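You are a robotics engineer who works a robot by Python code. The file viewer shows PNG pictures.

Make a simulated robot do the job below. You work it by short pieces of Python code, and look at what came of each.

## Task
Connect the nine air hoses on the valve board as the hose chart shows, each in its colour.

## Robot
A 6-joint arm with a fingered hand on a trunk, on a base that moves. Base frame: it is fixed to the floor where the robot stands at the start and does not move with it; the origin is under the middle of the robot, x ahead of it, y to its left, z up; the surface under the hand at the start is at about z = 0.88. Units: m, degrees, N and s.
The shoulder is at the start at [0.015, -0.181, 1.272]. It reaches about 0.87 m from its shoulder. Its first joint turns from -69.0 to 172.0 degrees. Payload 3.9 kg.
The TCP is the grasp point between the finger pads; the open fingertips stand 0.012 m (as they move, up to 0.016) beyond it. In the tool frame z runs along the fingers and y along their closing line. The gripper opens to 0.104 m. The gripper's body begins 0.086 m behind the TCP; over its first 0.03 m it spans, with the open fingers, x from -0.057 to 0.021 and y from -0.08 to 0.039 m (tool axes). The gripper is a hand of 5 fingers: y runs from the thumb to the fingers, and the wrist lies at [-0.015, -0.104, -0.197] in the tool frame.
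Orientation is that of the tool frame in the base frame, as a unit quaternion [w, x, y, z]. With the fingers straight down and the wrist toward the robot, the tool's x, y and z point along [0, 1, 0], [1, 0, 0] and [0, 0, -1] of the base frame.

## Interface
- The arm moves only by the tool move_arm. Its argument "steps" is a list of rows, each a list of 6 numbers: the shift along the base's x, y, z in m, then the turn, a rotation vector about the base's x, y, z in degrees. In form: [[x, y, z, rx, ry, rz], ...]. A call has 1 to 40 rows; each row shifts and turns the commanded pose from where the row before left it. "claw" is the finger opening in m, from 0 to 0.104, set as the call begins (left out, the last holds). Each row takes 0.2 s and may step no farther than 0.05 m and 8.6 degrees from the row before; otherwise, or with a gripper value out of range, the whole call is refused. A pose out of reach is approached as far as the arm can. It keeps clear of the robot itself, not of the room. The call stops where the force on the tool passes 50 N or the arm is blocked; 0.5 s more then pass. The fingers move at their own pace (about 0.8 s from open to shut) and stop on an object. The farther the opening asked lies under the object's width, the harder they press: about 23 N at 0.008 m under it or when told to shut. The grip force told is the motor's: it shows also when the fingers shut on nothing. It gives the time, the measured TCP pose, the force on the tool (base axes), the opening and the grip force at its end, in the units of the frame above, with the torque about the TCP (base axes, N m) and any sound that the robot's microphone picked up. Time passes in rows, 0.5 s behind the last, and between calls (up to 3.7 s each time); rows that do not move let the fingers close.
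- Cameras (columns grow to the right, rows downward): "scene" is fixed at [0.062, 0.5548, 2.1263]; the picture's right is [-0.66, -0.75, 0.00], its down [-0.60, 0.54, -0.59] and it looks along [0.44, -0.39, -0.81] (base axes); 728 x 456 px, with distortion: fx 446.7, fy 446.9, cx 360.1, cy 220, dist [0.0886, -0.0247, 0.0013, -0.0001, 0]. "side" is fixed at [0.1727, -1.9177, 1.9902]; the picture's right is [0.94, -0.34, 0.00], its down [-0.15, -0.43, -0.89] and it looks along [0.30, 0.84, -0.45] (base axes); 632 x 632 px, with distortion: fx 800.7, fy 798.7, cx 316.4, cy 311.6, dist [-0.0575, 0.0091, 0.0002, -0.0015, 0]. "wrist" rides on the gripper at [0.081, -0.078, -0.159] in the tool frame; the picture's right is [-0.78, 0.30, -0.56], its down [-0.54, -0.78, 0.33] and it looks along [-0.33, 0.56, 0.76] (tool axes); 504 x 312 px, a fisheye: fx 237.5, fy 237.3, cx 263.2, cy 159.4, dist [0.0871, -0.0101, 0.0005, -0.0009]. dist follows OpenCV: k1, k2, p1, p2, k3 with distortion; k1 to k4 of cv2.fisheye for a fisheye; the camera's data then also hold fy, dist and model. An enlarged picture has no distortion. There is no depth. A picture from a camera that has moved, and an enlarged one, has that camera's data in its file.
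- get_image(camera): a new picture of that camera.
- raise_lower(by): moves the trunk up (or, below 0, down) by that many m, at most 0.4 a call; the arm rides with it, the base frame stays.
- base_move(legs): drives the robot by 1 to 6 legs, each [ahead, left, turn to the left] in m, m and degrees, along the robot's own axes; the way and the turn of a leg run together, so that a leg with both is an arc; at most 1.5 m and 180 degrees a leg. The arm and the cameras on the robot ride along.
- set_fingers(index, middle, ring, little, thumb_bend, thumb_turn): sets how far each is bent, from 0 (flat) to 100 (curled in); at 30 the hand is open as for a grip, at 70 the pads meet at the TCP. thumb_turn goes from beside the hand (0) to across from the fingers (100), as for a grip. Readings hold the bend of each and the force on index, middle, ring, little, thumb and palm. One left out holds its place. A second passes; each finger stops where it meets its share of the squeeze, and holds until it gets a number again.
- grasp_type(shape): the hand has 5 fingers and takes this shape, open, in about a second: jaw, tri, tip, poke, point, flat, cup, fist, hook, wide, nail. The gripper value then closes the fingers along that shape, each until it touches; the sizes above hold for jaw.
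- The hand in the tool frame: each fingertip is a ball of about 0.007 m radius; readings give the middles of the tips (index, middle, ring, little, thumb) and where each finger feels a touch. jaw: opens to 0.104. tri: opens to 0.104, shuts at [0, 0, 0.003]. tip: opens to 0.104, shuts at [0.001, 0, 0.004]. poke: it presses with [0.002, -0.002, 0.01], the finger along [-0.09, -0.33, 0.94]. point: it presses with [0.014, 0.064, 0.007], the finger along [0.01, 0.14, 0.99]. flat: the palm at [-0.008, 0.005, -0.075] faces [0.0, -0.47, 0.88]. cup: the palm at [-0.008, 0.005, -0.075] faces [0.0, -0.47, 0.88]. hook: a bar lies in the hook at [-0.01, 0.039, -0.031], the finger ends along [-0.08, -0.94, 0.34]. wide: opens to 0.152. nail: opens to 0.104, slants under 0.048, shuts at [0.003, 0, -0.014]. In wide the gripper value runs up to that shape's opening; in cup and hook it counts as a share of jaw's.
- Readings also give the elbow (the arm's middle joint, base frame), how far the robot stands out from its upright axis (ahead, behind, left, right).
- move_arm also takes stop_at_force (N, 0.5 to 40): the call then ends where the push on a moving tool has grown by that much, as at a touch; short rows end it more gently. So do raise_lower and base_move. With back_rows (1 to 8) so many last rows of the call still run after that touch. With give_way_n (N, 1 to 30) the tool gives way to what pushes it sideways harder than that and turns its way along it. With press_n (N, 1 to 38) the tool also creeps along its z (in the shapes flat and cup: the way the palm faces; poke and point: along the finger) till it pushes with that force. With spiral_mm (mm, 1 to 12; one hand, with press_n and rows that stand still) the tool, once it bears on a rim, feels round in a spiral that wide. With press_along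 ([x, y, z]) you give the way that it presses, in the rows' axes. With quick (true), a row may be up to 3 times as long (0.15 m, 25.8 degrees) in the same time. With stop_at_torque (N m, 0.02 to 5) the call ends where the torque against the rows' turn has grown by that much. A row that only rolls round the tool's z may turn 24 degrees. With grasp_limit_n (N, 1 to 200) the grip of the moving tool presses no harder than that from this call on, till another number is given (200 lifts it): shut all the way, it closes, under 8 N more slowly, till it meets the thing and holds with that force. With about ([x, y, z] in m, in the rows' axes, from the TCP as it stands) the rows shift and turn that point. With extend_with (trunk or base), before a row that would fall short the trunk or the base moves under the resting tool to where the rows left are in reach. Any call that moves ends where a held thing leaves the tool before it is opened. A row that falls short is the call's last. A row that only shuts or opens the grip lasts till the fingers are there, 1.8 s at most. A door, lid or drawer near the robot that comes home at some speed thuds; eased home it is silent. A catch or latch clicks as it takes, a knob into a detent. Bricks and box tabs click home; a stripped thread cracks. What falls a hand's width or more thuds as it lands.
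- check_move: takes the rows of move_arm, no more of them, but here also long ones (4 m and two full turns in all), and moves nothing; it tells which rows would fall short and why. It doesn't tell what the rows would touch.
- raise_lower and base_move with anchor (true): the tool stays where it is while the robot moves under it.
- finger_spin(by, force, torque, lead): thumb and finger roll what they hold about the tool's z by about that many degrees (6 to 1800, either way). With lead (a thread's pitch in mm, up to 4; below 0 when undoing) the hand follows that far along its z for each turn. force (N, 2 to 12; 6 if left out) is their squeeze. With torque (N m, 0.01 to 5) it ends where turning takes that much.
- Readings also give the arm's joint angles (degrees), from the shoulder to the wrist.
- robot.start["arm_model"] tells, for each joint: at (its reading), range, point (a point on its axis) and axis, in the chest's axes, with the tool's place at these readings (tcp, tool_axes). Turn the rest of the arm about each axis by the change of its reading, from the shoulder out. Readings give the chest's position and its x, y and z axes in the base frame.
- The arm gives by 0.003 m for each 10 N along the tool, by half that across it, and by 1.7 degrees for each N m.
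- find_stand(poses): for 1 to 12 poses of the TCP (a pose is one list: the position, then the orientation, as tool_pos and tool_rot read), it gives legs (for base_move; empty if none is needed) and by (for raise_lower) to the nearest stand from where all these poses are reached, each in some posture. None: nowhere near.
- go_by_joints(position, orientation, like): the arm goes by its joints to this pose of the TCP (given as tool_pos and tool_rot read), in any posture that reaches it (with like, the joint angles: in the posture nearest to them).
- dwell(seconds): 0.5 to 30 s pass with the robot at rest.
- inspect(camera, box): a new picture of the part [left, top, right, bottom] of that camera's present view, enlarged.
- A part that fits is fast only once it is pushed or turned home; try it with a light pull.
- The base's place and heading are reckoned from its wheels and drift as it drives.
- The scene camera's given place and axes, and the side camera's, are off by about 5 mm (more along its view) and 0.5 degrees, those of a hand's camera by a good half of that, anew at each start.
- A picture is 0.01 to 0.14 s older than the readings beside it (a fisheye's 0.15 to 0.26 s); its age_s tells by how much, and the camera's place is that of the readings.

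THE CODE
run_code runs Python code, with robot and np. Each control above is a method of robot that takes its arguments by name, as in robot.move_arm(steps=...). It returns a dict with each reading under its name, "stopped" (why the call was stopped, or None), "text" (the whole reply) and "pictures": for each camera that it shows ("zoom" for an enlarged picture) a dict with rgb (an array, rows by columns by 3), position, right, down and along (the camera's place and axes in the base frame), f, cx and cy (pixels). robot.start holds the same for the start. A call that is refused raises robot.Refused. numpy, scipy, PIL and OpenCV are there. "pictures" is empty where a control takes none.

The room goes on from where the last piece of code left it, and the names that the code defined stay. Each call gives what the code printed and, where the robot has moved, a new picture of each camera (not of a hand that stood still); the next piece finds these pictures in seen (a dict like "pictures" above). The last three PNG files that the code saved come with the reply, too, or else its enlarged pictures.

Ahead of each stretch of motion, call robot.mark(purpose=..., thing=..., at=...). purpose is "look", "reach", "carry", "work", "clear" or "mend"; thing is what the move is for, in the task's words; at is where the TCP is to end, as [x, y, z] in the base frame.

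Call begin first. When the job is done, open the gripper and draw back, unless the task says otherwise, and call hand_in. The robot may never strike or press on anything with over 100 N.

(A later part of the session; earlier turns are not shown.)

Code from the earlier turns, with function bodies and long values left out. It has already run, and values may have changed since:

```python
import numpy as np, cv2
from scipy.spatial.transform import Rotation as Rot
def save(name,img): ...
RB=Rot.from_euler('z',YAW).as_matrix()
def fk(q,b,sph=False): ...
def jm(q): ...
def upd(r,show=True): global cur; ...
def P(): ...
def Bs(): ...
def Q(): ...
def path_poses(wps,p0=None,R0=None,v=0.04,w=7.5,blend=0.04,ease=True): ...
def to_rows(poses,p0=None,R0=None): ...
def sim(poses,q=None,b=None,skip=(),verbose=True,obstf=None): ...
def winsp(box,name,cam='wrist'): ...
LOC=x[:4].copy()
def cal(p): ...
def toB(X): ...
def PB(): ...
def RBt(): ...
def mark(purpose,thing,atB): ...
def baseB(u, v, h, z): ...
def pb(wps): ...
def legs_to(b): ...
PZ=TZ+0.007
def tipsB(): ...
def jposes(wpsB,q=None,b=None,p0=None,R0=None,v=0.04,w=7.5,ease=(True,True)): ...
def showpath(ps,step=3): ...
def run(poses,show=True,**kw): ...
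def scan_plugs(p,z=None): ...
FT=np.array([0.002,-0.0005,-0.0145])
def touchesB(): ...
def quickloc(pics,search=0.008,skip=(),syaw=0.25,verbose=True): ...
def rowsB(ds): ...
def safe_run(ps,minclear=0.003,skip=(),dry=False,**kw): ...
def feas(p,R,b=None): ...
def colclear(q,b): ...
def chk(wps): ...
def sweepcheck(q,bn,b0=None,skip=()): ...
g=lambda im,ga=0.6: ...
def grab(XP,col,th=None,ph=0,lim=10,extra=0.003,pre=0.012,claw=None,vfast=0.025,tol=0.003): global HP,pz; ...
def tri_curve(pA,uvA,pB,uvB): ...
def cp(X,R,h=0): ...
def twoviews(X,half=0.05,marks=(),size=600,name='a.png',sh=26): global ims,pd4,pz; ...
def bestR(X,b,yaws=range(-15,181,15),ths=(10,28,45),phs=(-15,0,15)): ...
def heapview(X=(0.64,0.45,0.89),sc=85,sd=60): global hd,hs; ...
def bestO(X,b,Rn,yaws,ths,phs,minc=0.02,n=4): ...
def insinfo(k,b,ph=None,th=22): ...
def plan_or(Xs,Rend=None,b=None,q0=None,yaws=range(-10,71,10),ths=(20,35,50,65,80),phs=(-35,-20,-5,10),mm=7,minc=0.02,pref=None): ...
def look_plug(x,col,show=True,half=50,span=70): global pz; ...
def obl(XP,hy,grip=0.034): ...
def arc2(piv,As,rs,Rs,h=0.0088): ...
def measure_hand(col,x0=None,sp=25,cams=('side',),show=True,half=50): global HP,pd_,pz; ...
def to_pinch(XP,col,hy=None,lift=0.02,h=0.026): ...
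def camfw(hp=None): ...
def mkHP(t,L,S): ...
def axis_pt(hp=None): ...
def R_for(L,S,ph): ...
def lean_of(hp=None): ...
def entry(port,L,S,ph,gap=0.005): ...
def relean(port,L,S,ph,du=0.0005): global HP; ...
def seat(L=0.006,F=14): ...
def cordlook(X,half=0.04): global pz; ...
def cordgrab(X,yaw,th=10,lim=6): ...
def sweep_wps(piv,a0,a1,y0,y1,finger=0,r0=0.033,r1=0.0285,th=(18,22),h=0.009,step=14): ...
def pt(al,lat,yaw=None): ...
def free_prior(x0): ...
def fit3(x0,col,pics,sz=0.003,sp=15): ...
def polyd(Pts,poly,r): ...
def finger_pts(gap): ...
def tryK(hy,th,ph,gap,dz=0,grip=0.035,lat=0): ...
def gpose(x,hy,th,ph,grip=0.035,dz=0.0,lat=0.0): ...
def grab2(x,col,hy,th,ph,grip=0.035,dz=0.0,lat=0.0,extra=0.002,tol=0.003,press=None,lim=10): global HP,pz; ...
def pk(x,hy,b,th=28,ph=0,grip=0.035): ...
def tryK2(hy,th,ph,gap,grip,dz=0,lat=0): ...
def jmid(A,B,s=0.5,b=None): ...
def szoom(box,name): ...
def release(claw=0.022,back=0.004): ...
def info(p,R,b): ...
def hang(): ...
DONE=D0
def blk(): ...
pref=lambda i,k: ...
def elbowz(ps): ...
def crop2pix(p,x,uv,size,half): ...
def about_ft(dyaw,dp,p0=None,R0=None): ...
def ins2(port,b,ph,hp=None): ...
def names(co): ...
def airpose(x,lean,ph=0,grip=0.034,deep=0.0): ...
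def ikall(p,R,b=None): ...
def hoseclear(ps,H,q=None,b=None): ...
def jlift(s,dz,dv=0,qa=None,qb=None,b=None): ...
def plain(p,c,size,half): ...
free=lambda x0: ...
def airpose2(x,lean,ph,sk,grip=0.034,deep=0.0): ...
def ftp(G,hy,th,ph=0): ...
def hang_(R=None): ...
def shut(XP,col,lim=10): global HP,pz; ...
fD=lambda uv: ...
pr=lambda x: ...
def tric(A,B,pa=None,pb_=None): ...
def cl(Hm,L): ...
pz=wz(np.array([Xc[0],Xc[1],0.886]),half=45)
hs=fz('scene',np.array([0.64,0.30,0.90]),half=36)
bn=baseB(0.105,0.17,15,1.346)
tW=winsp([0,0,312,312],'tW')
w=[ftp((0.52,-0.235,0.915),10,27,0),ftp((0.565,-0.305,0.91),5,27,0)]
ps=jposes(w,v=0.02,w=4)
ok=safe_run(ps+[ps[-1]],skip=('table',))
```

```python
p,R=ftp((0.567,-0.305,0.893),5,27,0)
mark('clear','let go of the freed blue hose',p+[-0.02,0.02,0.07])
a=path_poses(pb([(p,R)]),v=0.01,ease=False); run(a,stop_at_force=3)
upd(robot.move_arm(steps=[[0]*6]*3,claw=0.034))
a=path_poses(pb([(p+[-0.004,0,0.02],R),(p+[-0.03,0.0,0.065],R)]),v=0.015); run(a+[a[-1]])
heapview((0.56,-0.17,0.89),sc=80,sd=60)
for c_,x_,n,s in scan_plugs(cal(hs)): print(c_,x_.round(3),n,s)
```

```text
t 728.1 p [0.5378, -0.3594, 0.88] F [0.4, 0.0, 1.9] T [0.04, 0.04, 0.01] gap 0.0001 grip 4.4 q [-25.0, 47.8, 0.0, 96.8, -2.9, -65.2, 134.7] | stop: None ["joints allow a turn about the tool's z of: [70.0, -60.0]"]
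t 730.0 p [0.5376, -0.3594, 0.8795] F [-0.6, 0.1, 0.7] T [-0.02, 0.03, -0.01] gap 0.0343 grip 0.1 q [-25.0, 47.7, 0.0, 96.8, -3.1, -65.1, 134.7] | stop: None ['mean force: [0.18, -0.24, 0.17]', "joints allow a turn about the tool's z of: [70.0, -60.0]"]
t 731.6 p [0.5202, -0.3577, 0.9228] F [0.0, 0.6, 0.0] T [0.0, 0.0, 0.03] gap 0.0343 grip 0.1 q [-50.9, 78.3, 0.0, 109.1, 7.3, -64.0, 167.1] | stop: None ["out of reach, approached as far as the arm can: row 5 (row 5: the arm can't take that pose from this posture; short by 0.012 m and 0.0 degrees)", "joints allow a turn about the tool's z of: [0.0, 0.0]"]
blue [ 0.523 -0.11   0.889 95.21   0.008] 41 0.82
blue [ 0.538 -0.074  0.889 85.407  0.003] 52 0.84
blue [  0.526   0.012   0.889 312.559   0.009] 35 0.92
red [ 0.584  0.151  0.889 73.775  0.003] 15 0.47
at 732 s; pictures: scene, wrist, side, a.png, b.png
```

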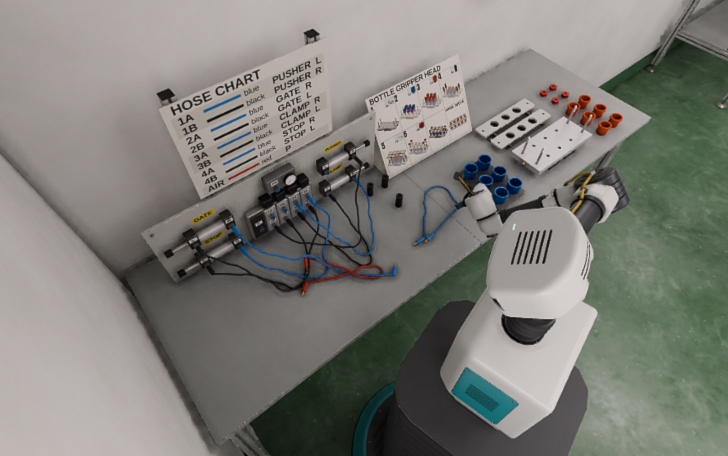

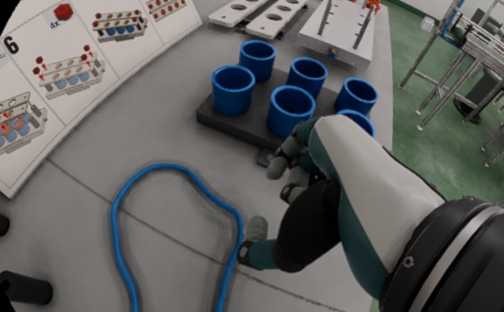

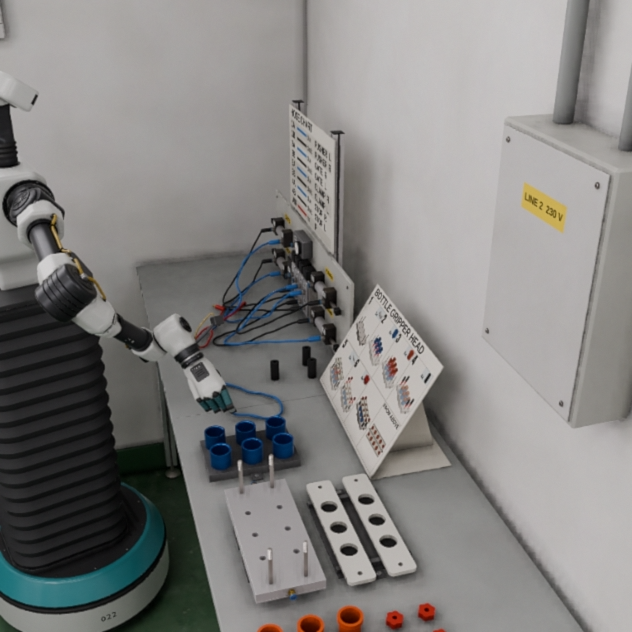

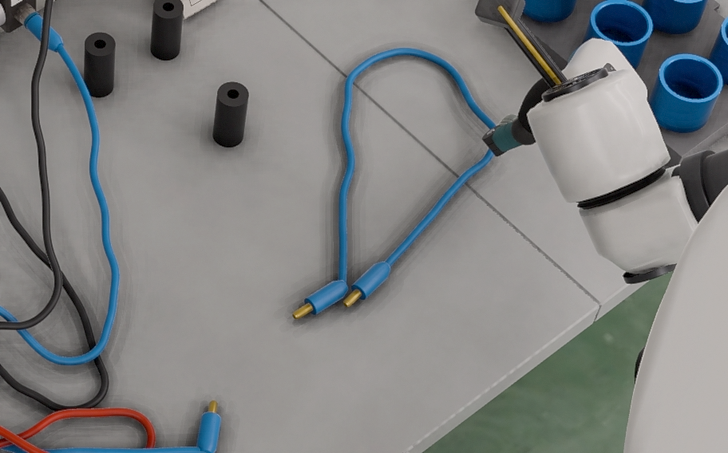

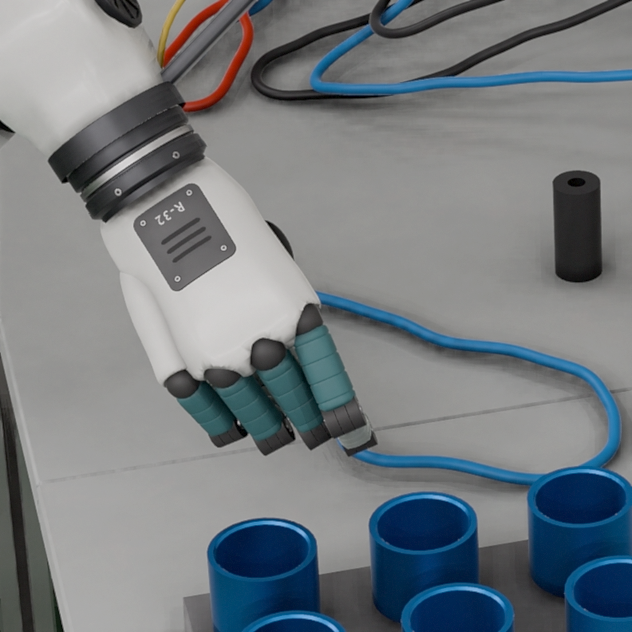

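```python
xB=[x_ for c_,x_,n,s in scan_plugs(cal(hs)) if c_=='blue' and abs(x_[1]+0.074)<0.01][0]
p,R=gpose(xB,85,28,0,0.026); print(ikall(p,R),ikall(p+[0,0,0.026],R))
w=[ftp((0.55,-0.22,0.945),35,27,0),(p+[0,0,0.026],R)]
mark('reach','blue hose plug for port PUSHER L',p)
ps=jposes(w); ok=safe_run(ps+[ps[-1]],claw=0.023)
if ok: XP=look_plug(xB,'blue'); save('a.png',g(pz['rgb'],0.7))
```

```text
[([-35, 53, 0, 110, 33, -22, 56], 31, 179)] [([-41, 61, 0, 112, 22, -18, 74], 25, 187)]
Traceback (most recent call last):
  File "code443", line 5, in <module>
    ps=jposes(w); ok=safe_run(ps+[ps[-1]],claw=0.023)
  File "code57", line 14, in jposes
    Rl=Rl if R is None else R; qs.append(keyq(Rl,p,b,qs[-1]))
                                         ~~~~^^^^^^^^^^^^^^^
  File "code57", line 7, in keyq
    if not ok: raise RuntimeError('no IK at %s'%toB(p))
               ^^^^^^^^^^^^^^^^^^^^^^^^^^^^^^^^^^^^^^^^
RuntimeError: no IK at [ 0.554 -0.218  0.931]
at 732 s; pictures: none, as the robot has not moved
```

```python
def jview(qa,qb,n=7,b=None):
    b=Bs() if b is None else b
    for s in np.linspace(0,1,n):
        q=qa*(1-s)+qb*s; R_,p_=fk(q,b); Rb=RB.T@R_; print(round(s,2),(toB(p_)+Rb@FT).round(3),hang_(Rb),round(colclear(q,b)*1000),round(jm(q)))
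qb_=feas(p+[0,0,0.026],R); jview(Q(),qb_)
ps=jposes([(p+[0,0,0.026],R)]); safe_run(ps,dry=True)
```

```text
0.0 [ 0.546 -0.296  0.937] [ 5.2 26.  -0.5] 229 5
0.17 [ 0.54  -0.264  0.916] [17.3 20.1  4.5] 223 17
0.33 [ 0.535 -0.229  0.903] [30.5 17.9  9.3] 217 18
0.5 [ 0.532 -0.194  0.897] [44.6 19.1 12.1] 210 20
0.67 [ 0.531 -0.16   0.897] [59.1 22.3 11.8] 202 22
0.83 [ 0.532 -0.128  0.904] [72.9 25.8  7.7] 195 23
1.0 [ 0.536 -0.099  0.915] [85. 28.  0.] 187 25
  IK fails at row 8 [-65.  93.   0. 101. -31. -18. 172.]
  sim 13 rows ok False margin 0 maxstep 21 q [-65. 104.   0.  95. -84. -22. 172.] {'table': (0.009, 6, 18), 'cups': (0.051, 0, 17)}
    (0.55,-0.30,0.92) (0.54,-0.24,0.89) (0.53,-0.18,0.88) (0.53,-0.13,0.89) (0.54,-0.09,0.90)
NOT RUN False {} every row is in reach
at 732 s; pictures: scene, wrist, side
```

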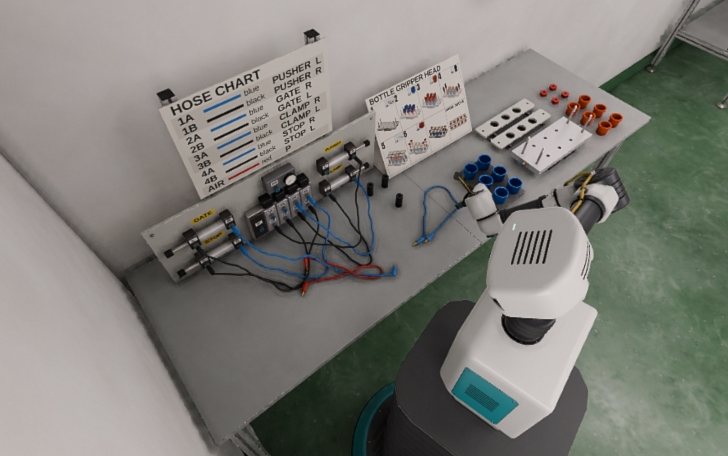

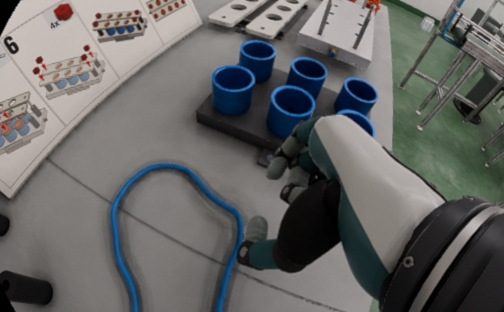

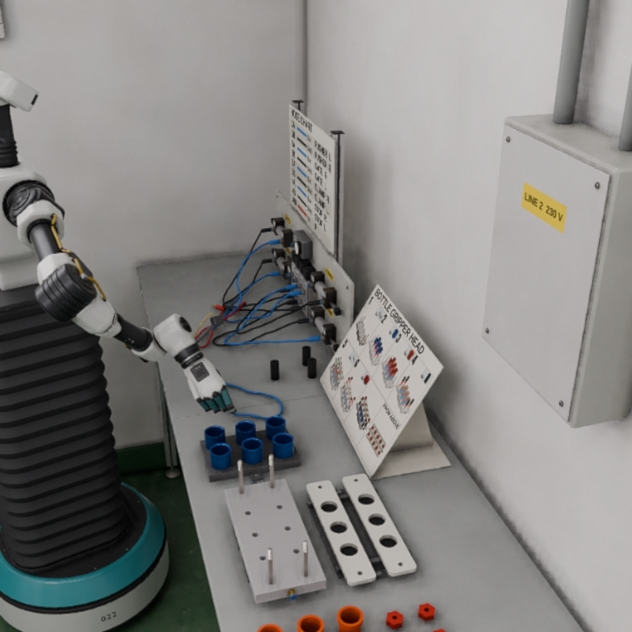

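```python
for G,hys in (((0.55,-0.24,0.927),(5,15)),((0.545,-0.18,0.925),(25,40)),((0.54,-0.13,0.922),(55,70))):
  for hy in hys:
    print(G,hy,[(th,ph,[(a[0][0],a[0][1],a[0][5],a[1]) for a in ikall(*ftp(G,hy,th,ph))]) for th,ph in ((26,0),(26,12),(20,20))])
```

```text
(0.55, -0.24, 0.927) 5 [(26, 0, [(-26, 46, -78, 34)]), (26, 12, [(-38, 66, -65, 19)]), (20, 20, [])]
(0.55, -0.24, 0.927) 15 [(26, 0, [(-35, 54, -67, 31)]), (26, 12, []), (20, 20, [])]
(0.545, -0.18, 0.925) 25 [(26, 0, [(-31, 44, -66, 29)]), (26, 12, [(-39, 61, -58, 27)]), (20, 20, [])]
(0.545, -0.18, 0.925) 40 [(26, 0, [(-43, 59, -48, 23)]), (26, 12, []), (20, 20, [])]
(0.54, -0.13, 0.922) 55 [(26, 0, [(-40, 53, -41, 26)]), (26, 12, [(-43, 67, -38, 23)]), (20, 20, [(-37, 69, -47, 27)])]
(0.54, -0.13, 0.922) 70 [(26, 0, [(-47, 66, -23, 19)]), (26, 12, []), (20, 20, [(-38, 75, -39, 28)])]
at 732 s; pictures: none, as the robot has not moved
```

```python
w=[ftp((0.552,-0.24,0.927),8,26,0),ftp((0.547,-0.165,0.925),28,26,0),ftp((0.54,-0.12,0.921),58,27,0),(p+[0,0,0.024],R)]
ps=jposes(w); ok=safe_run(ps+[ps[-1]],claw=0.023)
if ok: XP=look_plug(xB,'blue'); save('a.png',g(pz['rgb'],0.7))
```

```text
IK fails at row 1 [-60.  89.   0. 110.   7. -63. 172.]
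  sim 16 rows ok False margin 0 maxstep 18 q [-66. 105.   0.  95. -84. -23. 172.] {'table': (0.02, 15, 15), 'cups': (0.047, 0, 17)}
    (0.55,-0.30,0.92) (0.55,-0.23,0.91) (0.55,-0.16,0.91) (0.54,-0.12,0.90) (0.54,-0.10,0.90) (0.54,-0.09,0.90)
NOT RUN False {} every row is in reach
at 732 s; pictures: scene, wrist, side
```

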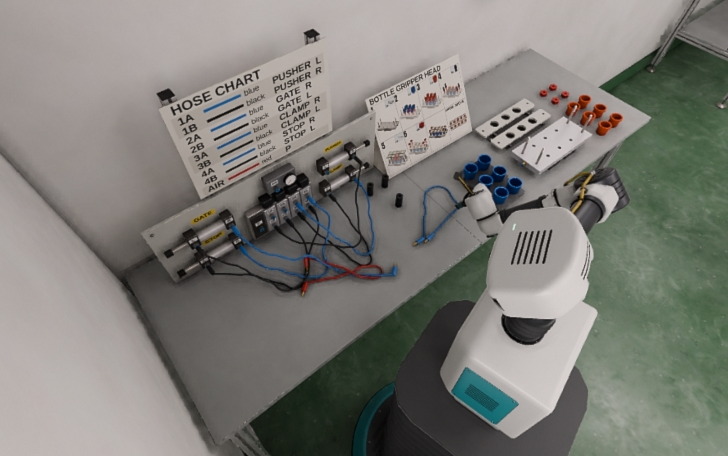

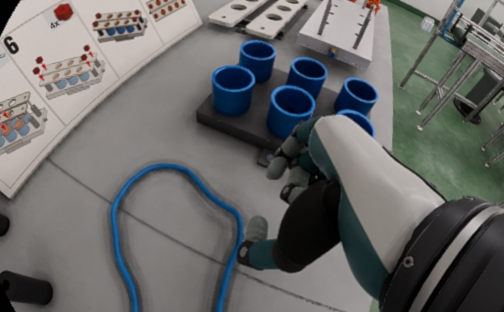

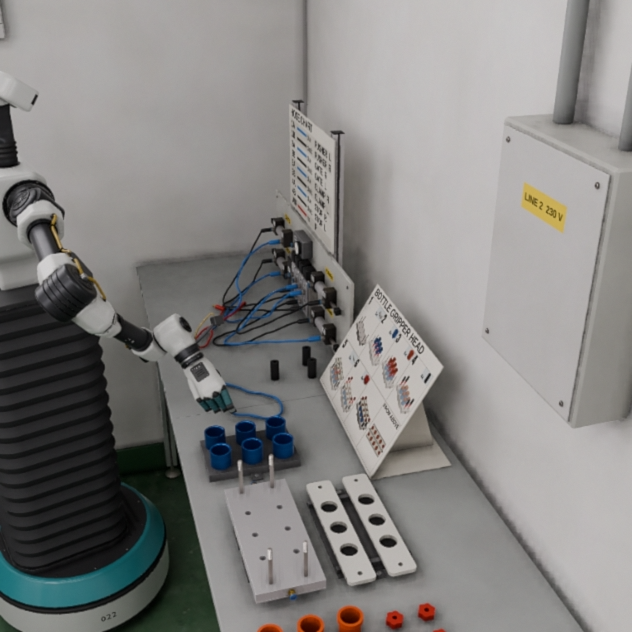

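```python
def jac(q,b=None):
    b=Bs() if b is None else b; R0_,p0_=fk(q,b); J=[]
    for i in (0,1,3,4,5,6):
        qq=np.array(q,float); qq[i]+=0.01; R_,p_=fk(qq,b); J.append(np.r_[(p_-p0_)/0.3,Rot.from_matrix(R_@R0_.T).as_rotvec()]/np.radians(0.01))
    return np.array(J).T
qn=np.array([-25,47.7,0,96.8,-3.1,-65.1,134.7])
for s in (0,0.5,0.8,1,1.1,1.2,1.4): print(s,round(np.linalg.det(jac(qn*(1-s)+Q()*s)),4))
print(robot.check_move(steps=to_rows(ps))['text'][:600])
print(robot.check_move(steps=to_rows(ps)).keys())
```

```text
0 -0.5765
0.5 -0.2602
0.8 -0.0841
1 0.0233
1.1 0.0734
1.2 0.1208
1.4 0.2071
every row is in reach
fingertips at the last pose, as now bent (base frame): [[0.542, -0.156, 0.914], [0.51, -0.176, 0.938], [0.504, -0.193, 0.939], [0.501, -0.205, 0.939], [0.494, -0.148, 0.915]]
dict_keys(['stopped', 'text', 'every row is in reach', 'fingertips at the last pose, as now bent (base frame)', 'pictures'])
at 732 s; pictures: scene, wrist, side
```

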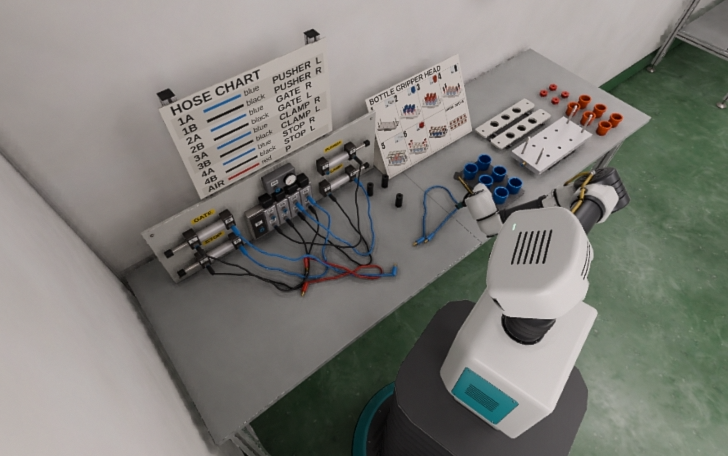

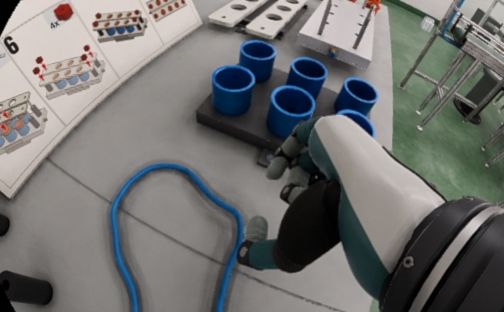

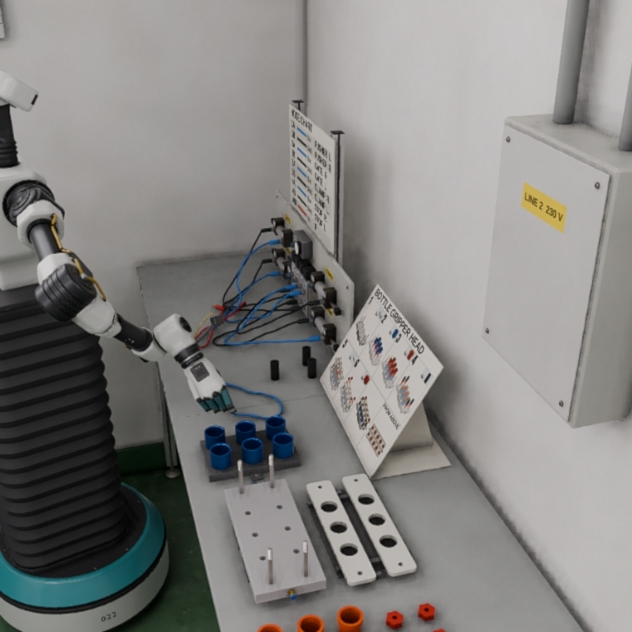

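```python
a=jposes(w,q=qn); k=5
r=run(a[:k],claw=0.023)
if Q()[1]<60:
    ps=jposes(w[1:],ease=(False,True)) if PB()[1]<-0.18 else jposes(w[2:],ease=(False,True))
    ok=safe_run(ps+[ps[-1]])
    if ok: XP=look_plug(xB,'blue'); save('a.png',g(pz['rgb'],0.7))
```

```text
t 733.1 p [0.5222, -0.2482, 0.9117] F [0.3, -0.7, 0.3] T [-0.01, 0.02, 0.0] gap 0.0229 grip 0.1 q [-27.9, 40.4, 0.0, 115.4, -8.7, -73.8, 120.8] | stop: None ["joints allow a turn about the tool's z of: [70.0, -70.0]"]
  sim 11 rows ok True margin 25 maxstep 10 q [-41.  61.   0. 112.  22. -18.  75.] {'table': (0.027, 10, 24)}
    (0.55,-0.15,0.91) (0.54,-0.12,0.91) (0.54,-0.10,0.90) (0.54,-0.09,0.90)
t 735.6 p [0.523, -0.1461, 0.8957] F [-0.1, -0.2, 0.1] T [0.02, 0.01, 0.0] gap 0.0229 grip 0.1 q [-37.5, 57.0, 0.0, 113.3, 28.8, -23.6, 64.4] | stop: None ["joints allow a turn about the tool's z of: [100.0, -10.0]"]
plug [ 0.539 -0.068  0.889 86.627  0.045] [45] moved [ 1.1  5.2 -0. ] 1.2 True
at 736 s; pictures: scene, wrist, side, o1.png, a.png
```

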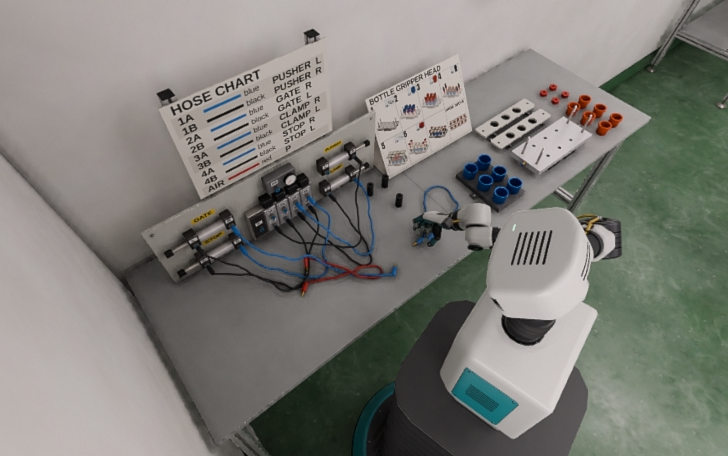

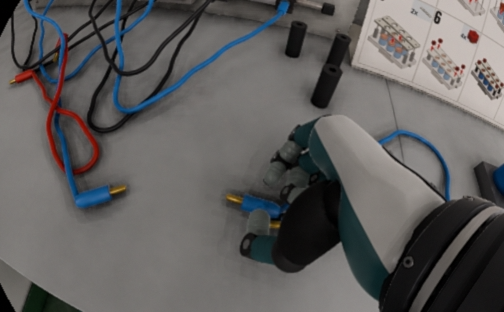

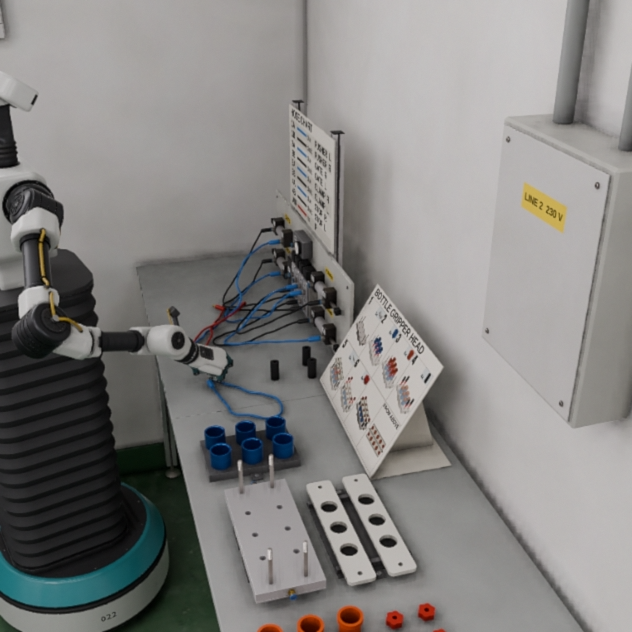

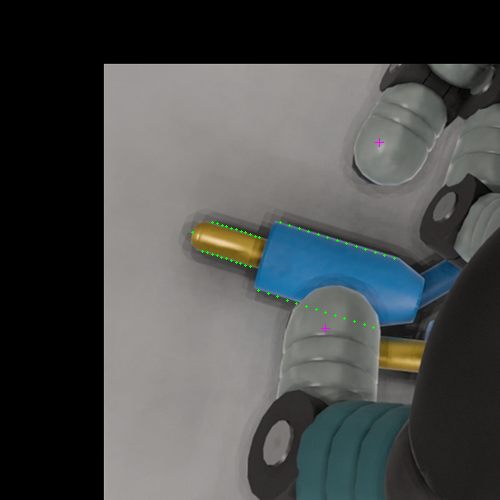

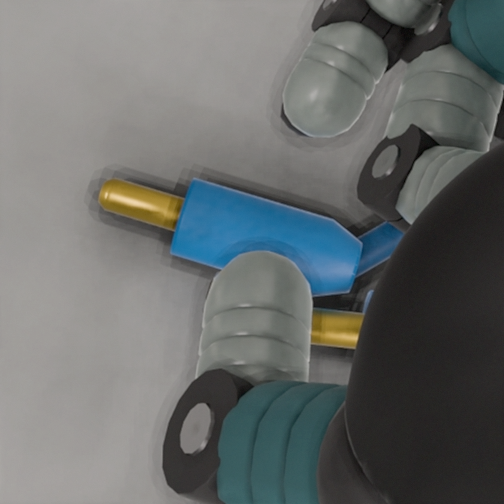

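```python
p1,R=gpose(XP,86,28,0,0.0265); p2,_=gpose(XP,86,28,0,0.034)
a=path_poses(pb([(p1+[0,0,0.012],R),(p1+[0,0,0.003],R)]),v=0.007,w=5,ease=False); run(a,stop_at_force=3)
a=path_poses(pb([(p2+[0,0,0.002],R),(p2-[0,0,0.003],R)]),v=0.004,ease=False); run(a,stop_at_force=3)
print('  down: err',((PB()-p2)*1000).round(1),'tips z',tipsB()[[0,4],2].round(4),touchesB())
if PB()[2]-p2[2]<0.003: shut(XP,'blue')
```

```text
t 736.8 p [0.5218, -0.1415, 0.878] F [1.2, -0.1, 2.6] T [-0.07, 0.02, 0.03] gap 0.0229 grip 0.1 q [-33.4, 50.8, 0.0, 111.8, 34.1, -27.0, 52.9] | stop: None ['touch: [-, -, [-0.0294, -0.0035, -0.0324], -, -]', "joints allow a turn about the tool's z of: [100.0, -10.0]"]
t 738.2 p [0.5231, -0.1489, 0.8759] F [0.7, -0.7, 1.4] T [-0.1, -0.01, -0.02] gap 0.0229 grip 0.0 q [-34.1, 52.1, 0.0, 110.8, 34.8, -25.3, 53.0] | stop: stopped in row 4: the force on the tool changed by as much as was asked; the commanded pose now lies on the row's line, as far along as the tool got ['touch: [-, [-0.0112, 0.0035, -0.0225], -, -, -]', "joints allow a turn about the tool's z of: [100.0, -10.0]", "stopped in row 4: the force on the tool changed by as much as was asked; the commanded pose now lies on the row's line, as far along as the tool got"]
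  down: err [1.1 0.5 2. ] tips z [0.891 0.892] [None, array([ 0.541, -0.117,  0.892]), None, None, None]
t 740.7 p [0.5243, -0.1496, 0.876] F [-0.5, 0.2, 3.5] T [-0.04, -0.04, 0.0] gap 0.0068 grip 9.9 q [-34.1, 52.1, 0.0, 110.6, 35.2, -25.1, 52.7] | stop: None ['mean force: [0.24, -0.39, 3.35]', 'touch: [[0.0045, 0.0053, -0.0114], -, -, -, [0.003, -0.0072, -0.0128]]', "joints allow a turn about the tool's z of: [100.0, -10.0]"]
  closed [array([ 0.545, -0.099,  0.889]), None, None, None, array([ 0.532, -0.1  ,  0.89 ])] [8.8, 0.0, 0.1, 0.0, 10.0, 0.0] [0.891 0.892]
in hand: tip [ 0.026 -0.007  0.   ] lean 27.7 skew -3.8 grip@25.5 mm, axis beyond contacts 0.9 mm, lateral -4.2
at 741 s; pictures: scene, wrist, side, o1.png
```

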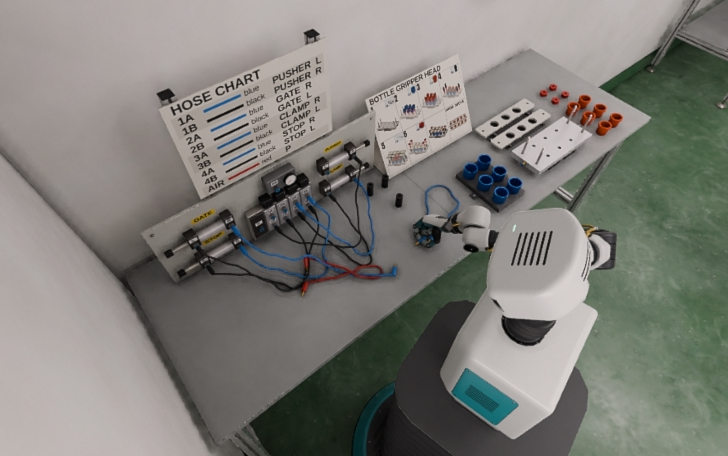

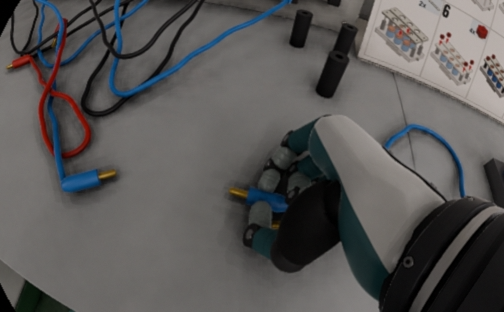

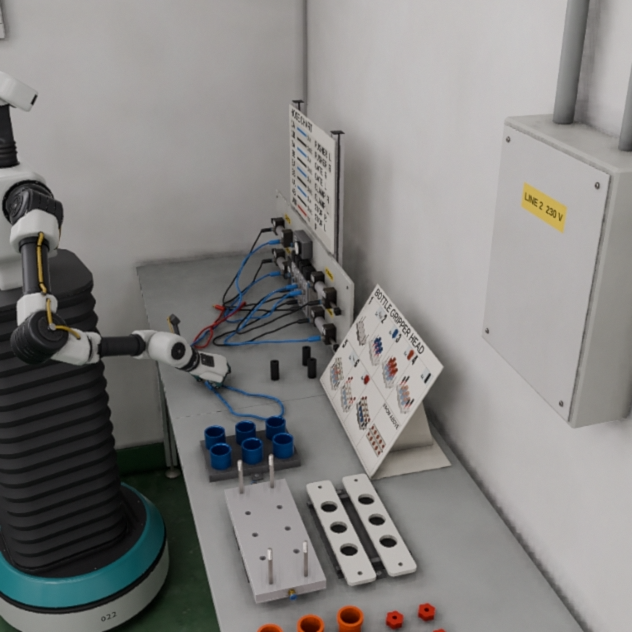

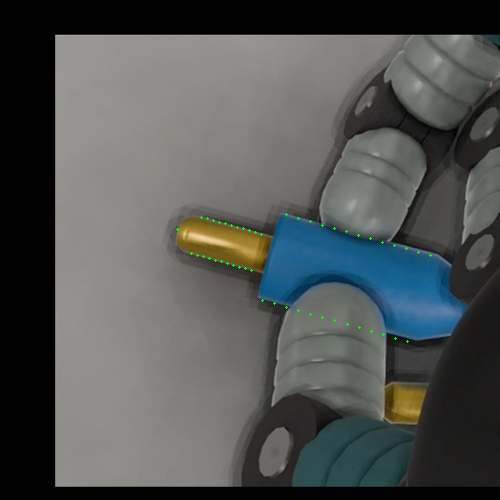

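```python
p0=PB(); R=RBt(); dv=np.array([0.008,0.042,0])
mark('carry','blue hose plug toward port PUSHER L',p0+dv)
a=path_poses(pb([(p0+dv*0.3+[0,0,0.006],R),(p0+dv*0.85+[0,0,0.005],R),(p0+dv,R)]),v=0.014); run(a)
upd(robot.move_arm(steps=rowsB([[0,0,0],[0,0,0.002],[0,0,0.004]]),claw=0.022))
x0=XP.copy(); x0[:3]+=dv-[0,0.006,0]; upd(robot.dwell(seconds=0.5)); XP=look_plug(x0,'blue')
```

```text
t 742.4 p [0.5344, -0.1085, 0.8764] F [1.1, -1.4, 2.8] T [0.01, 0.01, 0.03] gap 0.0066 grip 10.5 q [-26.7, 41.7, 0.0, 112.9, 33.6, -36.2, 46.1] | stop: None ['touch: [[0.0044, 0.0049, -0.0114], -, -, -, [0.0032, -0.0083, -0.0107]]', "joints allow a turn about the tool's z of: [100.0, -20.0]"]
t 744.7 p [0.5346, -0.1072, 0.8808] F [0.5, 0.9, -0.6] T [0.02, -0.02, -0.07] gap 0.0217 grip 0.2 q [-27.0, 42.5, 0.0, 113.7, 33.3, -36.4, 47.4] | stop: None ["joints allow a turn about the tool's z of: [90.0, -20.0]"]
t 745.2 p [0.5345, -0.1073, 0.8806] F [0.3, -0.1, -0.2] T [-0.02, 0.01, -0.03] gap 0.0217 grip 0.0 q [-27.0, 42.5, 0.0, 113.7, 33.3, -36.4, 47.4] | stop: None ['mean force: [0.24, 0.15, 0.43]']
plug [  0.539  -0.037   0.889 113.452   0.147] [52] moved [-8.1 -4.9 -0. ] 26.8 True
at 745 s; pictures: scene, wrist, side, o1.png
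```

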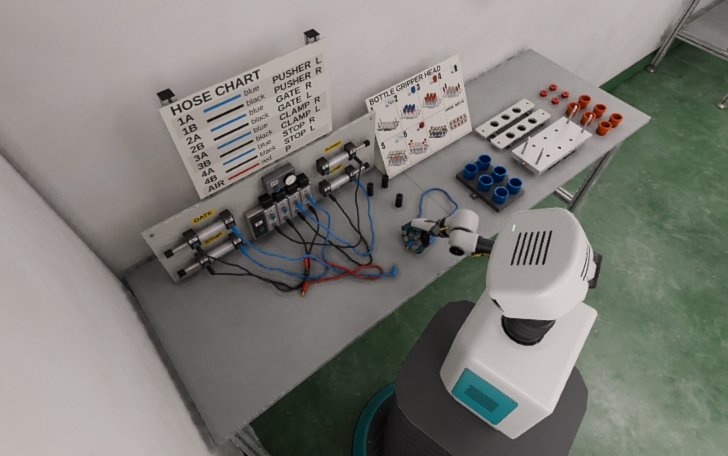

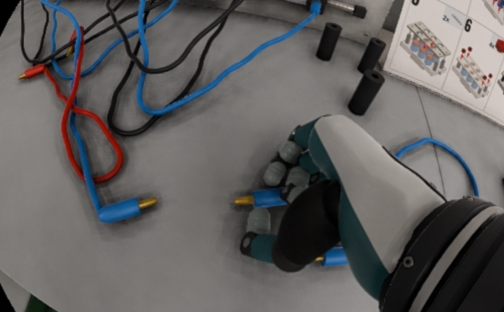

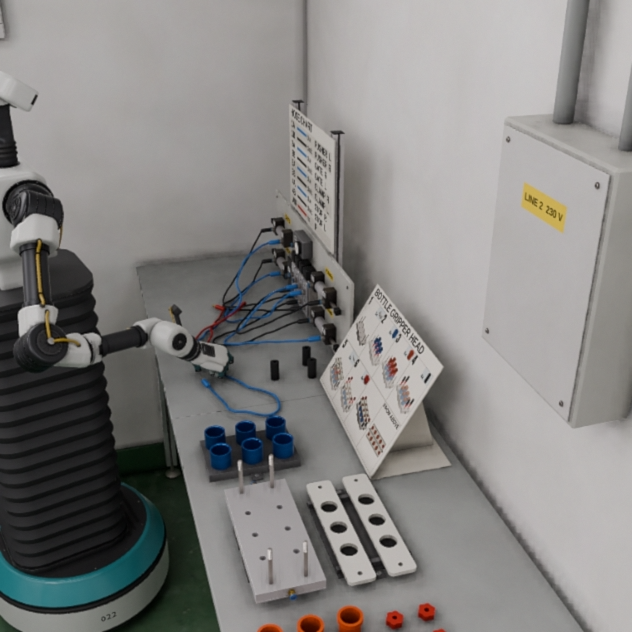

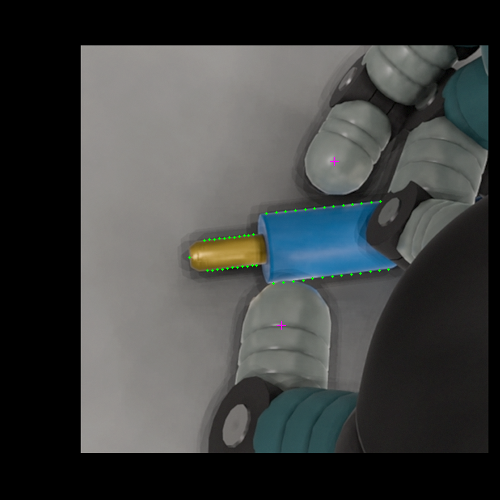

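```python
p,R=gpose(XP,112,28,0,0.035); print(ikall(p,R),ikall(p+[0,0,0.012],R))
ps=path_poses(pb([(PB()+[0,0,0.005],RBt()),(p+[0,0,0.012],R)]),v=0.008,w=6,ease=False); ok=safe_run(ps+[ps[-1]]*2,skip=('table',))
XP=look_plug(XP,'blue')
if ok: grab(obl(XP,112,0.035),'blue',extra=0.004,pre=0.006,vfast=0.006)
```

```text
[([-19, 54, 0, 103, 82, -40, -3], 41, 195)] [([-20, 57, 0, 105, 82, -39, -1], 39, 206)]
  sim 7 rows ok True margin 31 maxstep 13 q [-20.  57.   0. 105.  82. -39.  -1.] {}
    (0.55,-0.06,0.89) (0.55,-0.06,0.89) (0.55,-0.06,0.89)
t 746.7 p [0.5394, -0.1187, 0.885] F [1.0, -0.7, 0.2] T [0.0, 0.01, -0.02] gap 0.0217 grip 0.1 q [-18.9, 54.1, 0.0, 105.3, 78.4, -41.6, 1.0] | stop: None ['mean force: [-0.63, 0.22, -0.64]', "joints allow a turn about the tool's z of: [100.0, -90.0]"]
plug [  0.538  -0.04    0.889 113.453   0.062] [47] moved [-0.6 -2.2  0. ] 0.0 True
t 748.0 p [0.5372, -0.1193, 0.8754] F [-0.1, -0.2, 1.0] T [-0.05, 0.0, -0.04] gap 0.0216 grip 0.0 q [-18.6, 52.3, 0.0, 103.9, 78.0, -42.0, -0.8] | stop: stopped in row 3: the force on the tool changed by as much as was asked; the commanded pose now lies on the row's line, as far along as the tool got ["joints allow a turn about the tool's z of: [110.0, -90.0]", "stopped in row 3: the force on the tool changed by as much as was asked; the commanded pose now lies on the row's line, as far along as the tool got"]
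  down: err [-0.4  0.6  1.5] tips z [0.89  0.891] []
t 750.6 p [0.5386, -0.12, 0.8733] F [-0.8, -0.1, 3.5] T [-0.04, 0.0, -0.04] gap 0.0064 grip 10.2 q [-18.3, 51.9, 0.0, 103.6, 77.9, -42.3, -1.1] | stop: None ['mean force: [0.11, -0.41, 3.54]', 'touch: [[0.0035, 0.0049, -0.0137], -, -, -, [0.0038, -0.0091, -0.0129]]', "joints allow a turn about the tool's z of: [110.0, -90.0]"]
  closed [array([ 0.557, -0.068,  0.888]), None, None, None, array([ 0.544, -0.072,  0.888])] [10.9, 0.0, 0.0, 0.0, 11.8, 0.0] [0.888 0.889]
in hand: tip [ 0.035 -0.007  0.002] lean 27.5 skew -5.1 grip@35.0 mm, axis beyond contacts -0.8 mm, lateral -1.6
at 751 s; pictures: scene, wrist, side, o1.png
```

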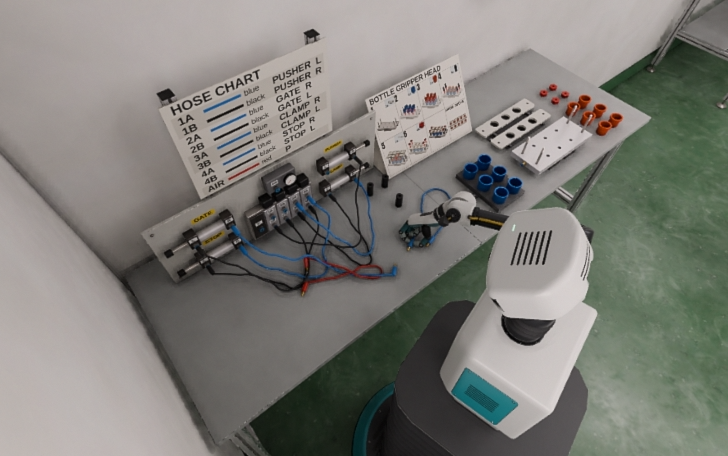

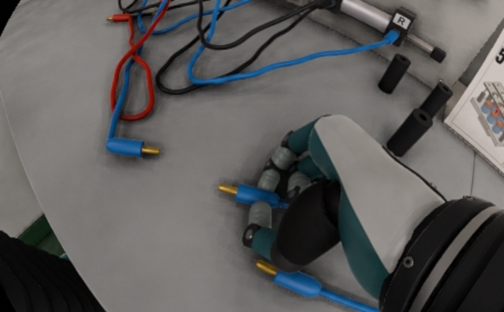

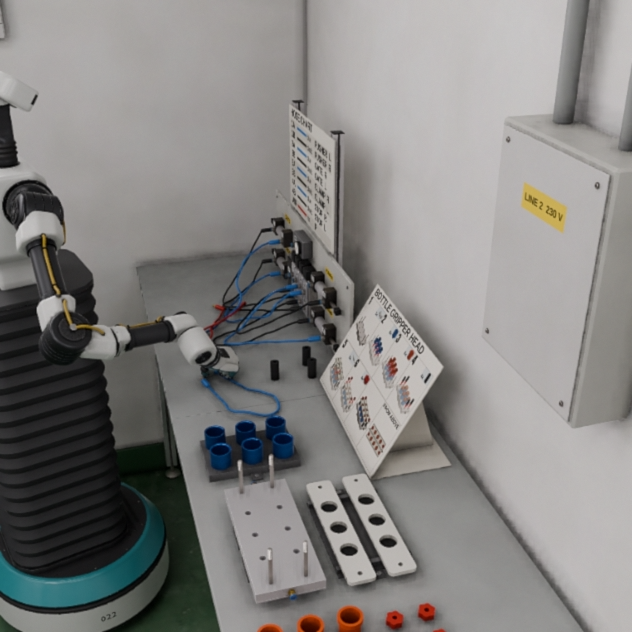

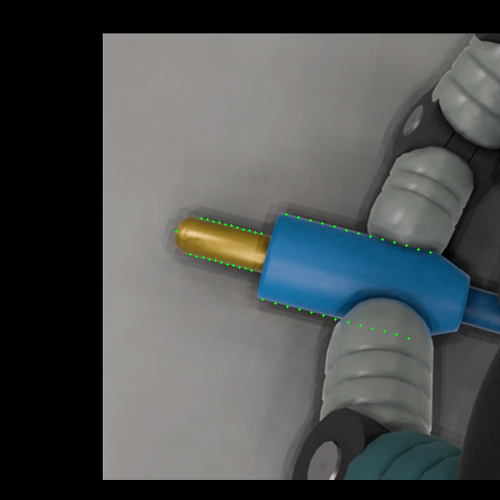

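```python
xC=np.array([0.526,0.012,PZ,312.5,0]); print(toB(np.array([Bs()[0],Bs()[1],0])).round(3),Bs()[2]+LOC[2])
for (u,v,h) in ((0.105,0.17,15),(0.105,0.17,5),(0.08,0.25,15),(0.08,0.25,5),(0.04,0.25,15),(0.04,0.2,20),(0.04,0.15,25),(0.0,0.2,20)):
    b=baseB(u,v,h,1.346); print((u,v,h),[(hy,[(a[0][1],a[0][3],a[0][5],a[0][6],a[1],a[2]) for a in ikall(*gpose(xC,hy,28,0,0.034),b)]) for hy in (-47,-35)])
```

```text
[0.104 0.176 0.001] 15.610404245755065
(0.105, 0.17, 15) [(-47, [(-19, 80, -112, 158, 3, -130)]), (-35, [(-21, 85, -102, 147, 2, -146)])]
(0.105, 0.17, 5) [(-47, []), (-35, [])]
(0.08, 0.25, 15) [(-47, [(-7, 82, -112, 154, 3, -86)]), (-35, [(-8, 88, -104, 144, 11, -93)])]
(0.08, 0.25, 5) [(-47, [(-16, 74, -105, 151, 7, -103)]), (-35, [(-17, 80, -96, 140, 6, -132)])]
(0.04, 0.25, 15) [(-47, [(-5, 74, -111, 156, 4, -68)]), (-35, [(-6, 80, -104, 145, 11, -80)])]
(0.04, 0.2, 20) [(-47, [(-6, 74, -115, 160, 0, -75)]), (-35, [(-8, 80, -107, 149, 8, -90)])]
(0.04, 0.15, 25) [(-47, []), (-35, [(-9, 79, -111, 154, 4, -99)])]
(0.0, 0.2, 20) [(-47, [(-4, 64, -112, 162, 3, -39)]), (-35, [(-5, 71, -106, 151, 9, -65)])]
at 751 s; pictures: none, as the robot has not moved
```

```python
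res=[]
for u in (-0.08,-0.02,0.04,0.10):
  for v in (0.17,0.26,0.34,0.42):
    for h in (5,15,25,35):
        b=baseB(u,v,h,1.346); s_=ikall(*gpose(xC,-42,28,0,0.034),b)
        if s_ and s_[0][1]>=7 and s_[0][2]>-45: res.append((u,v,h,s_[0]))
for r_1 in res: print(r_1)
```

```text
(-0.08, 0.17, 25, ([36, 1, 0, 44, -37, -105, 165], 7, 26))
(-0.08, 0.26, 15, ([38, 0, 0, 40, -40, -98, 159], 13, 34))
(-0.08, 0.26, 25, ([29, 10, 0, 54, -31, -105, 158], 10, 32))
(-0.08, 0.34, 5, ([46, -1, 0, 25, -44, -87, 157], 15, 62))
(-0.08, 0.34, 15, ([35, 8, 0, 44, -36, -95, 153], 19, 43))
(-0.08, 0.34, 25, ([24, 18, 0, 58, -24, -102, 155], 13, 58))
(-0.08, 0.34, 35, ([11, 30, 0, 69, -8, -108, 163], 7, 100))
(-0.08, 0.42, 5, ([47, 6, 0, 23, -41, -81, 153], 19, 79))
(-0.08, 0.42, 15, ([34, 16, 0, 43, -30, -90, 150], 22, 66))
(-0.08, 0.42, 25, ([21, 27, 0, 57, -17, -97, 153], 18, 91))
(-0.08, 0.42, 35, ([5, 39, 0, 69, 2, -102, 163], 9, 138))
(-0.02, 0.17, 15, ([30, -11, 0, 52, -48, -106, 161], 9, -21))
(-0.02, 0.26, 5, ([31, -11, 0, 50, -51, -98, 154], 12, -14))
(-0.02, 0.26, 15, ([25, -2, 0, 62, -43, -105, 154], 10, -25))
(-0.02, 0.34, 5, ([29, -2, 0, 54, -45, -96, 148], 19, -8))
(-0.02, 0.34, 15, ([22, 7, 0, 66, -35, -103, 150], 12, 7))
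(-0.02, 0.42, 5, ([29, 6, 0, 54, -38, -92, 145], 23, 21))
(-0.02, 0.42, 15, ([19, 17, 0, 66, -27, -99, 148], 16, 47))
(-0.02, 0.42, 25, ([7, 29, 0, 76, -11, -105, 157], 10, 94))
(0.04, 0.34, 15, ([10, 7, 0, 81, -36, -107, 149], 8, -8))
(0.04, 0.42, 5, ([17, 7, 0, 72, -38, -98, 142], 17, -4))
(0.04, 0.42, 15, ([7, 18, 0, 82, -25, -105, 149], 10, 47))
(0.1, 0.42, 5, ([6, 7, 0, 86, -37, -101, 141], 14, -4))
(0.1, 0.42, 15, ([-4, 19, 0, 95, -23, -108, 151], 7, 49))
(0.1, 0.42, 35, ([-40, 52, 0, 112, 23, -106, -162], 9, 162))
at 751 s; pictures: none, as the robot has not moved
```

```python
bn=baseB(0.03,0.375,10,1.346)
pC,RC=gpose(xC,-44,28,0,0.034); print(ikall(pC,RC,bn),ikall(pC+[0,0,0.026],RC,bn))
w=[(PB()+[0,0,0.02],RBt()),ftp((0.585,-0.07,0.935),70,28,0),ftp((0.62,-0.09,0.965),15,28,0)]
ps=jposes(w); sim(ps,skip=('table',)); showpath(ps)
qe=feas(*w[-1]); print(qe.round(0),sweepcheck(qe,bn)); R_,p_=fk(qe,bn); print(toB(p_).round(3),hang_(RB.T@R_))
jview(qe,feas(pC+[0,0,0.026],RC,bn),5,bn)
```

```text
[([16, 6, 0, 73, -37, -103, 147], 12, -8)] [([16, 7, 0, 78, -37, -107, 144], 8, -6)]
  sim 17 rows ok True margin 28 maxstep 10 q [ -1.  14.   0. 109. -25. -84. 101.] {}
    (0.55,-0.05,0.90) (0.56,-0.05,0.91) (0.59,-0.06,0.92) (0.60,-0.08,0.93) (0.62,-0.10,0.95) (0.62,-0.09,0.95)
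[ -1.  14.   0. 109. -25. -84. 101.] {}
[0.523 0.06  0.952] [ 9.4 28.  -0. ]
0.0 [0.517 0.06  0.966] [ 9.4 28.  -0. ] 28 31
0.25 [0.518 0.047 0.945] [-4.5 26.9  2.5] 21 26
0.5 [0.515 0.039 0.929] [-18.2  26.1   3.1] 13 20
0.75 [0.51  0.035 0.919] [-31.5  26.3   2.2] 3 14
1.0 [0.503 0.037 0.915] [-44.  28.  -0.] -6 8
at 751 s; pictures: none, as the robot has not moved
```

```python
mark('clear','leave the freed blue hose lying',w[-1][0])
upd(robot.move_arm(steps=rowsB([[0,0,0.0005],[0,0,0.002]]),claw=0.023))
ps=jposes(w); ok=safe_run(ps,skip=('table',))
if ok:
    mark('reach','free plug of the GATE R hose for port 2A',pC)
    upd(robot.base_move(legs=legs_to(bn))); upd(robot.dwell(seconds=0.5)); print(PB().round(3))
    ob=quickloc([winsp([20,0,200,180],'loc')],search=0.014,skip=DONE)
    heapview((0.56,0.10,0.89),sc=70,sd=55)
```

```text
t 752.3 p [0.5364, -0.1196, 0.8741] F [0.4, -0.4, -0.8] T [-0.04, 0.0, -0.04] gap 0.0217 grip 0.1 q [-18.6, 52.4, 0.0, 103.9, 78.0, -42.0, -0.8] | stop: None ["joints allow a turn about the tool's z of: [100.0, -90.0]"]
  sim 17 rows ok True margin 28 maxstep 10 q [ -1.  14.   0. 109. -25. -84. 101.] {}
    (0.55,-0.05,0.90) (0.56,-0.05,0.91) (0.59,-0.06,0.92) (0.60,-0.08,0.93) (0.62,-0.10,0.95) (0.62,-0.09,0.95)
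t 756.7 p [0.6089, -0.1473, 0.9504] F [0.3, -1.1, -0.2] T [0.0, 0.03, -0.01] gap 0.022 grip 0.1 q [-0.6, 11.7, 0.0, 108.0, -27.0, -83.7, 100.4] | stop: None ["joints allow a turn about the tool's z of: [50.0, -110.0]"]
t 759.0 p [0.5223, 0.0114, 0.952] F [0.8, 0.7, 0.6] T [-0.03, 0.01, -0.01] gap 0.022 grip 0.1 q [-0.6, 11.6, 0.0, 108.1, -27.1, -83.7, 100.4] | stop: None []
t 759.5 p [0.521, 0.0105, 0.9507] F [-0.6, -0.1, -0.9] T [0.01, -0.01, 0.01] gap 0.022 grip 0.1 q [-0.6, 11.7, 0.0, 108.0, -27.1, -83.7, 100.4] | stop: None ['mean force: [-0.46, 0.2, -0.12]']
[0.523 0.062 0.952]
loc shift [-1.1 -8.3  0.1] -0.05 [('PUSHER L', np.float64(0.1))]
at 760 s; pictures: scene, wrist, side, a.png, b.png
```

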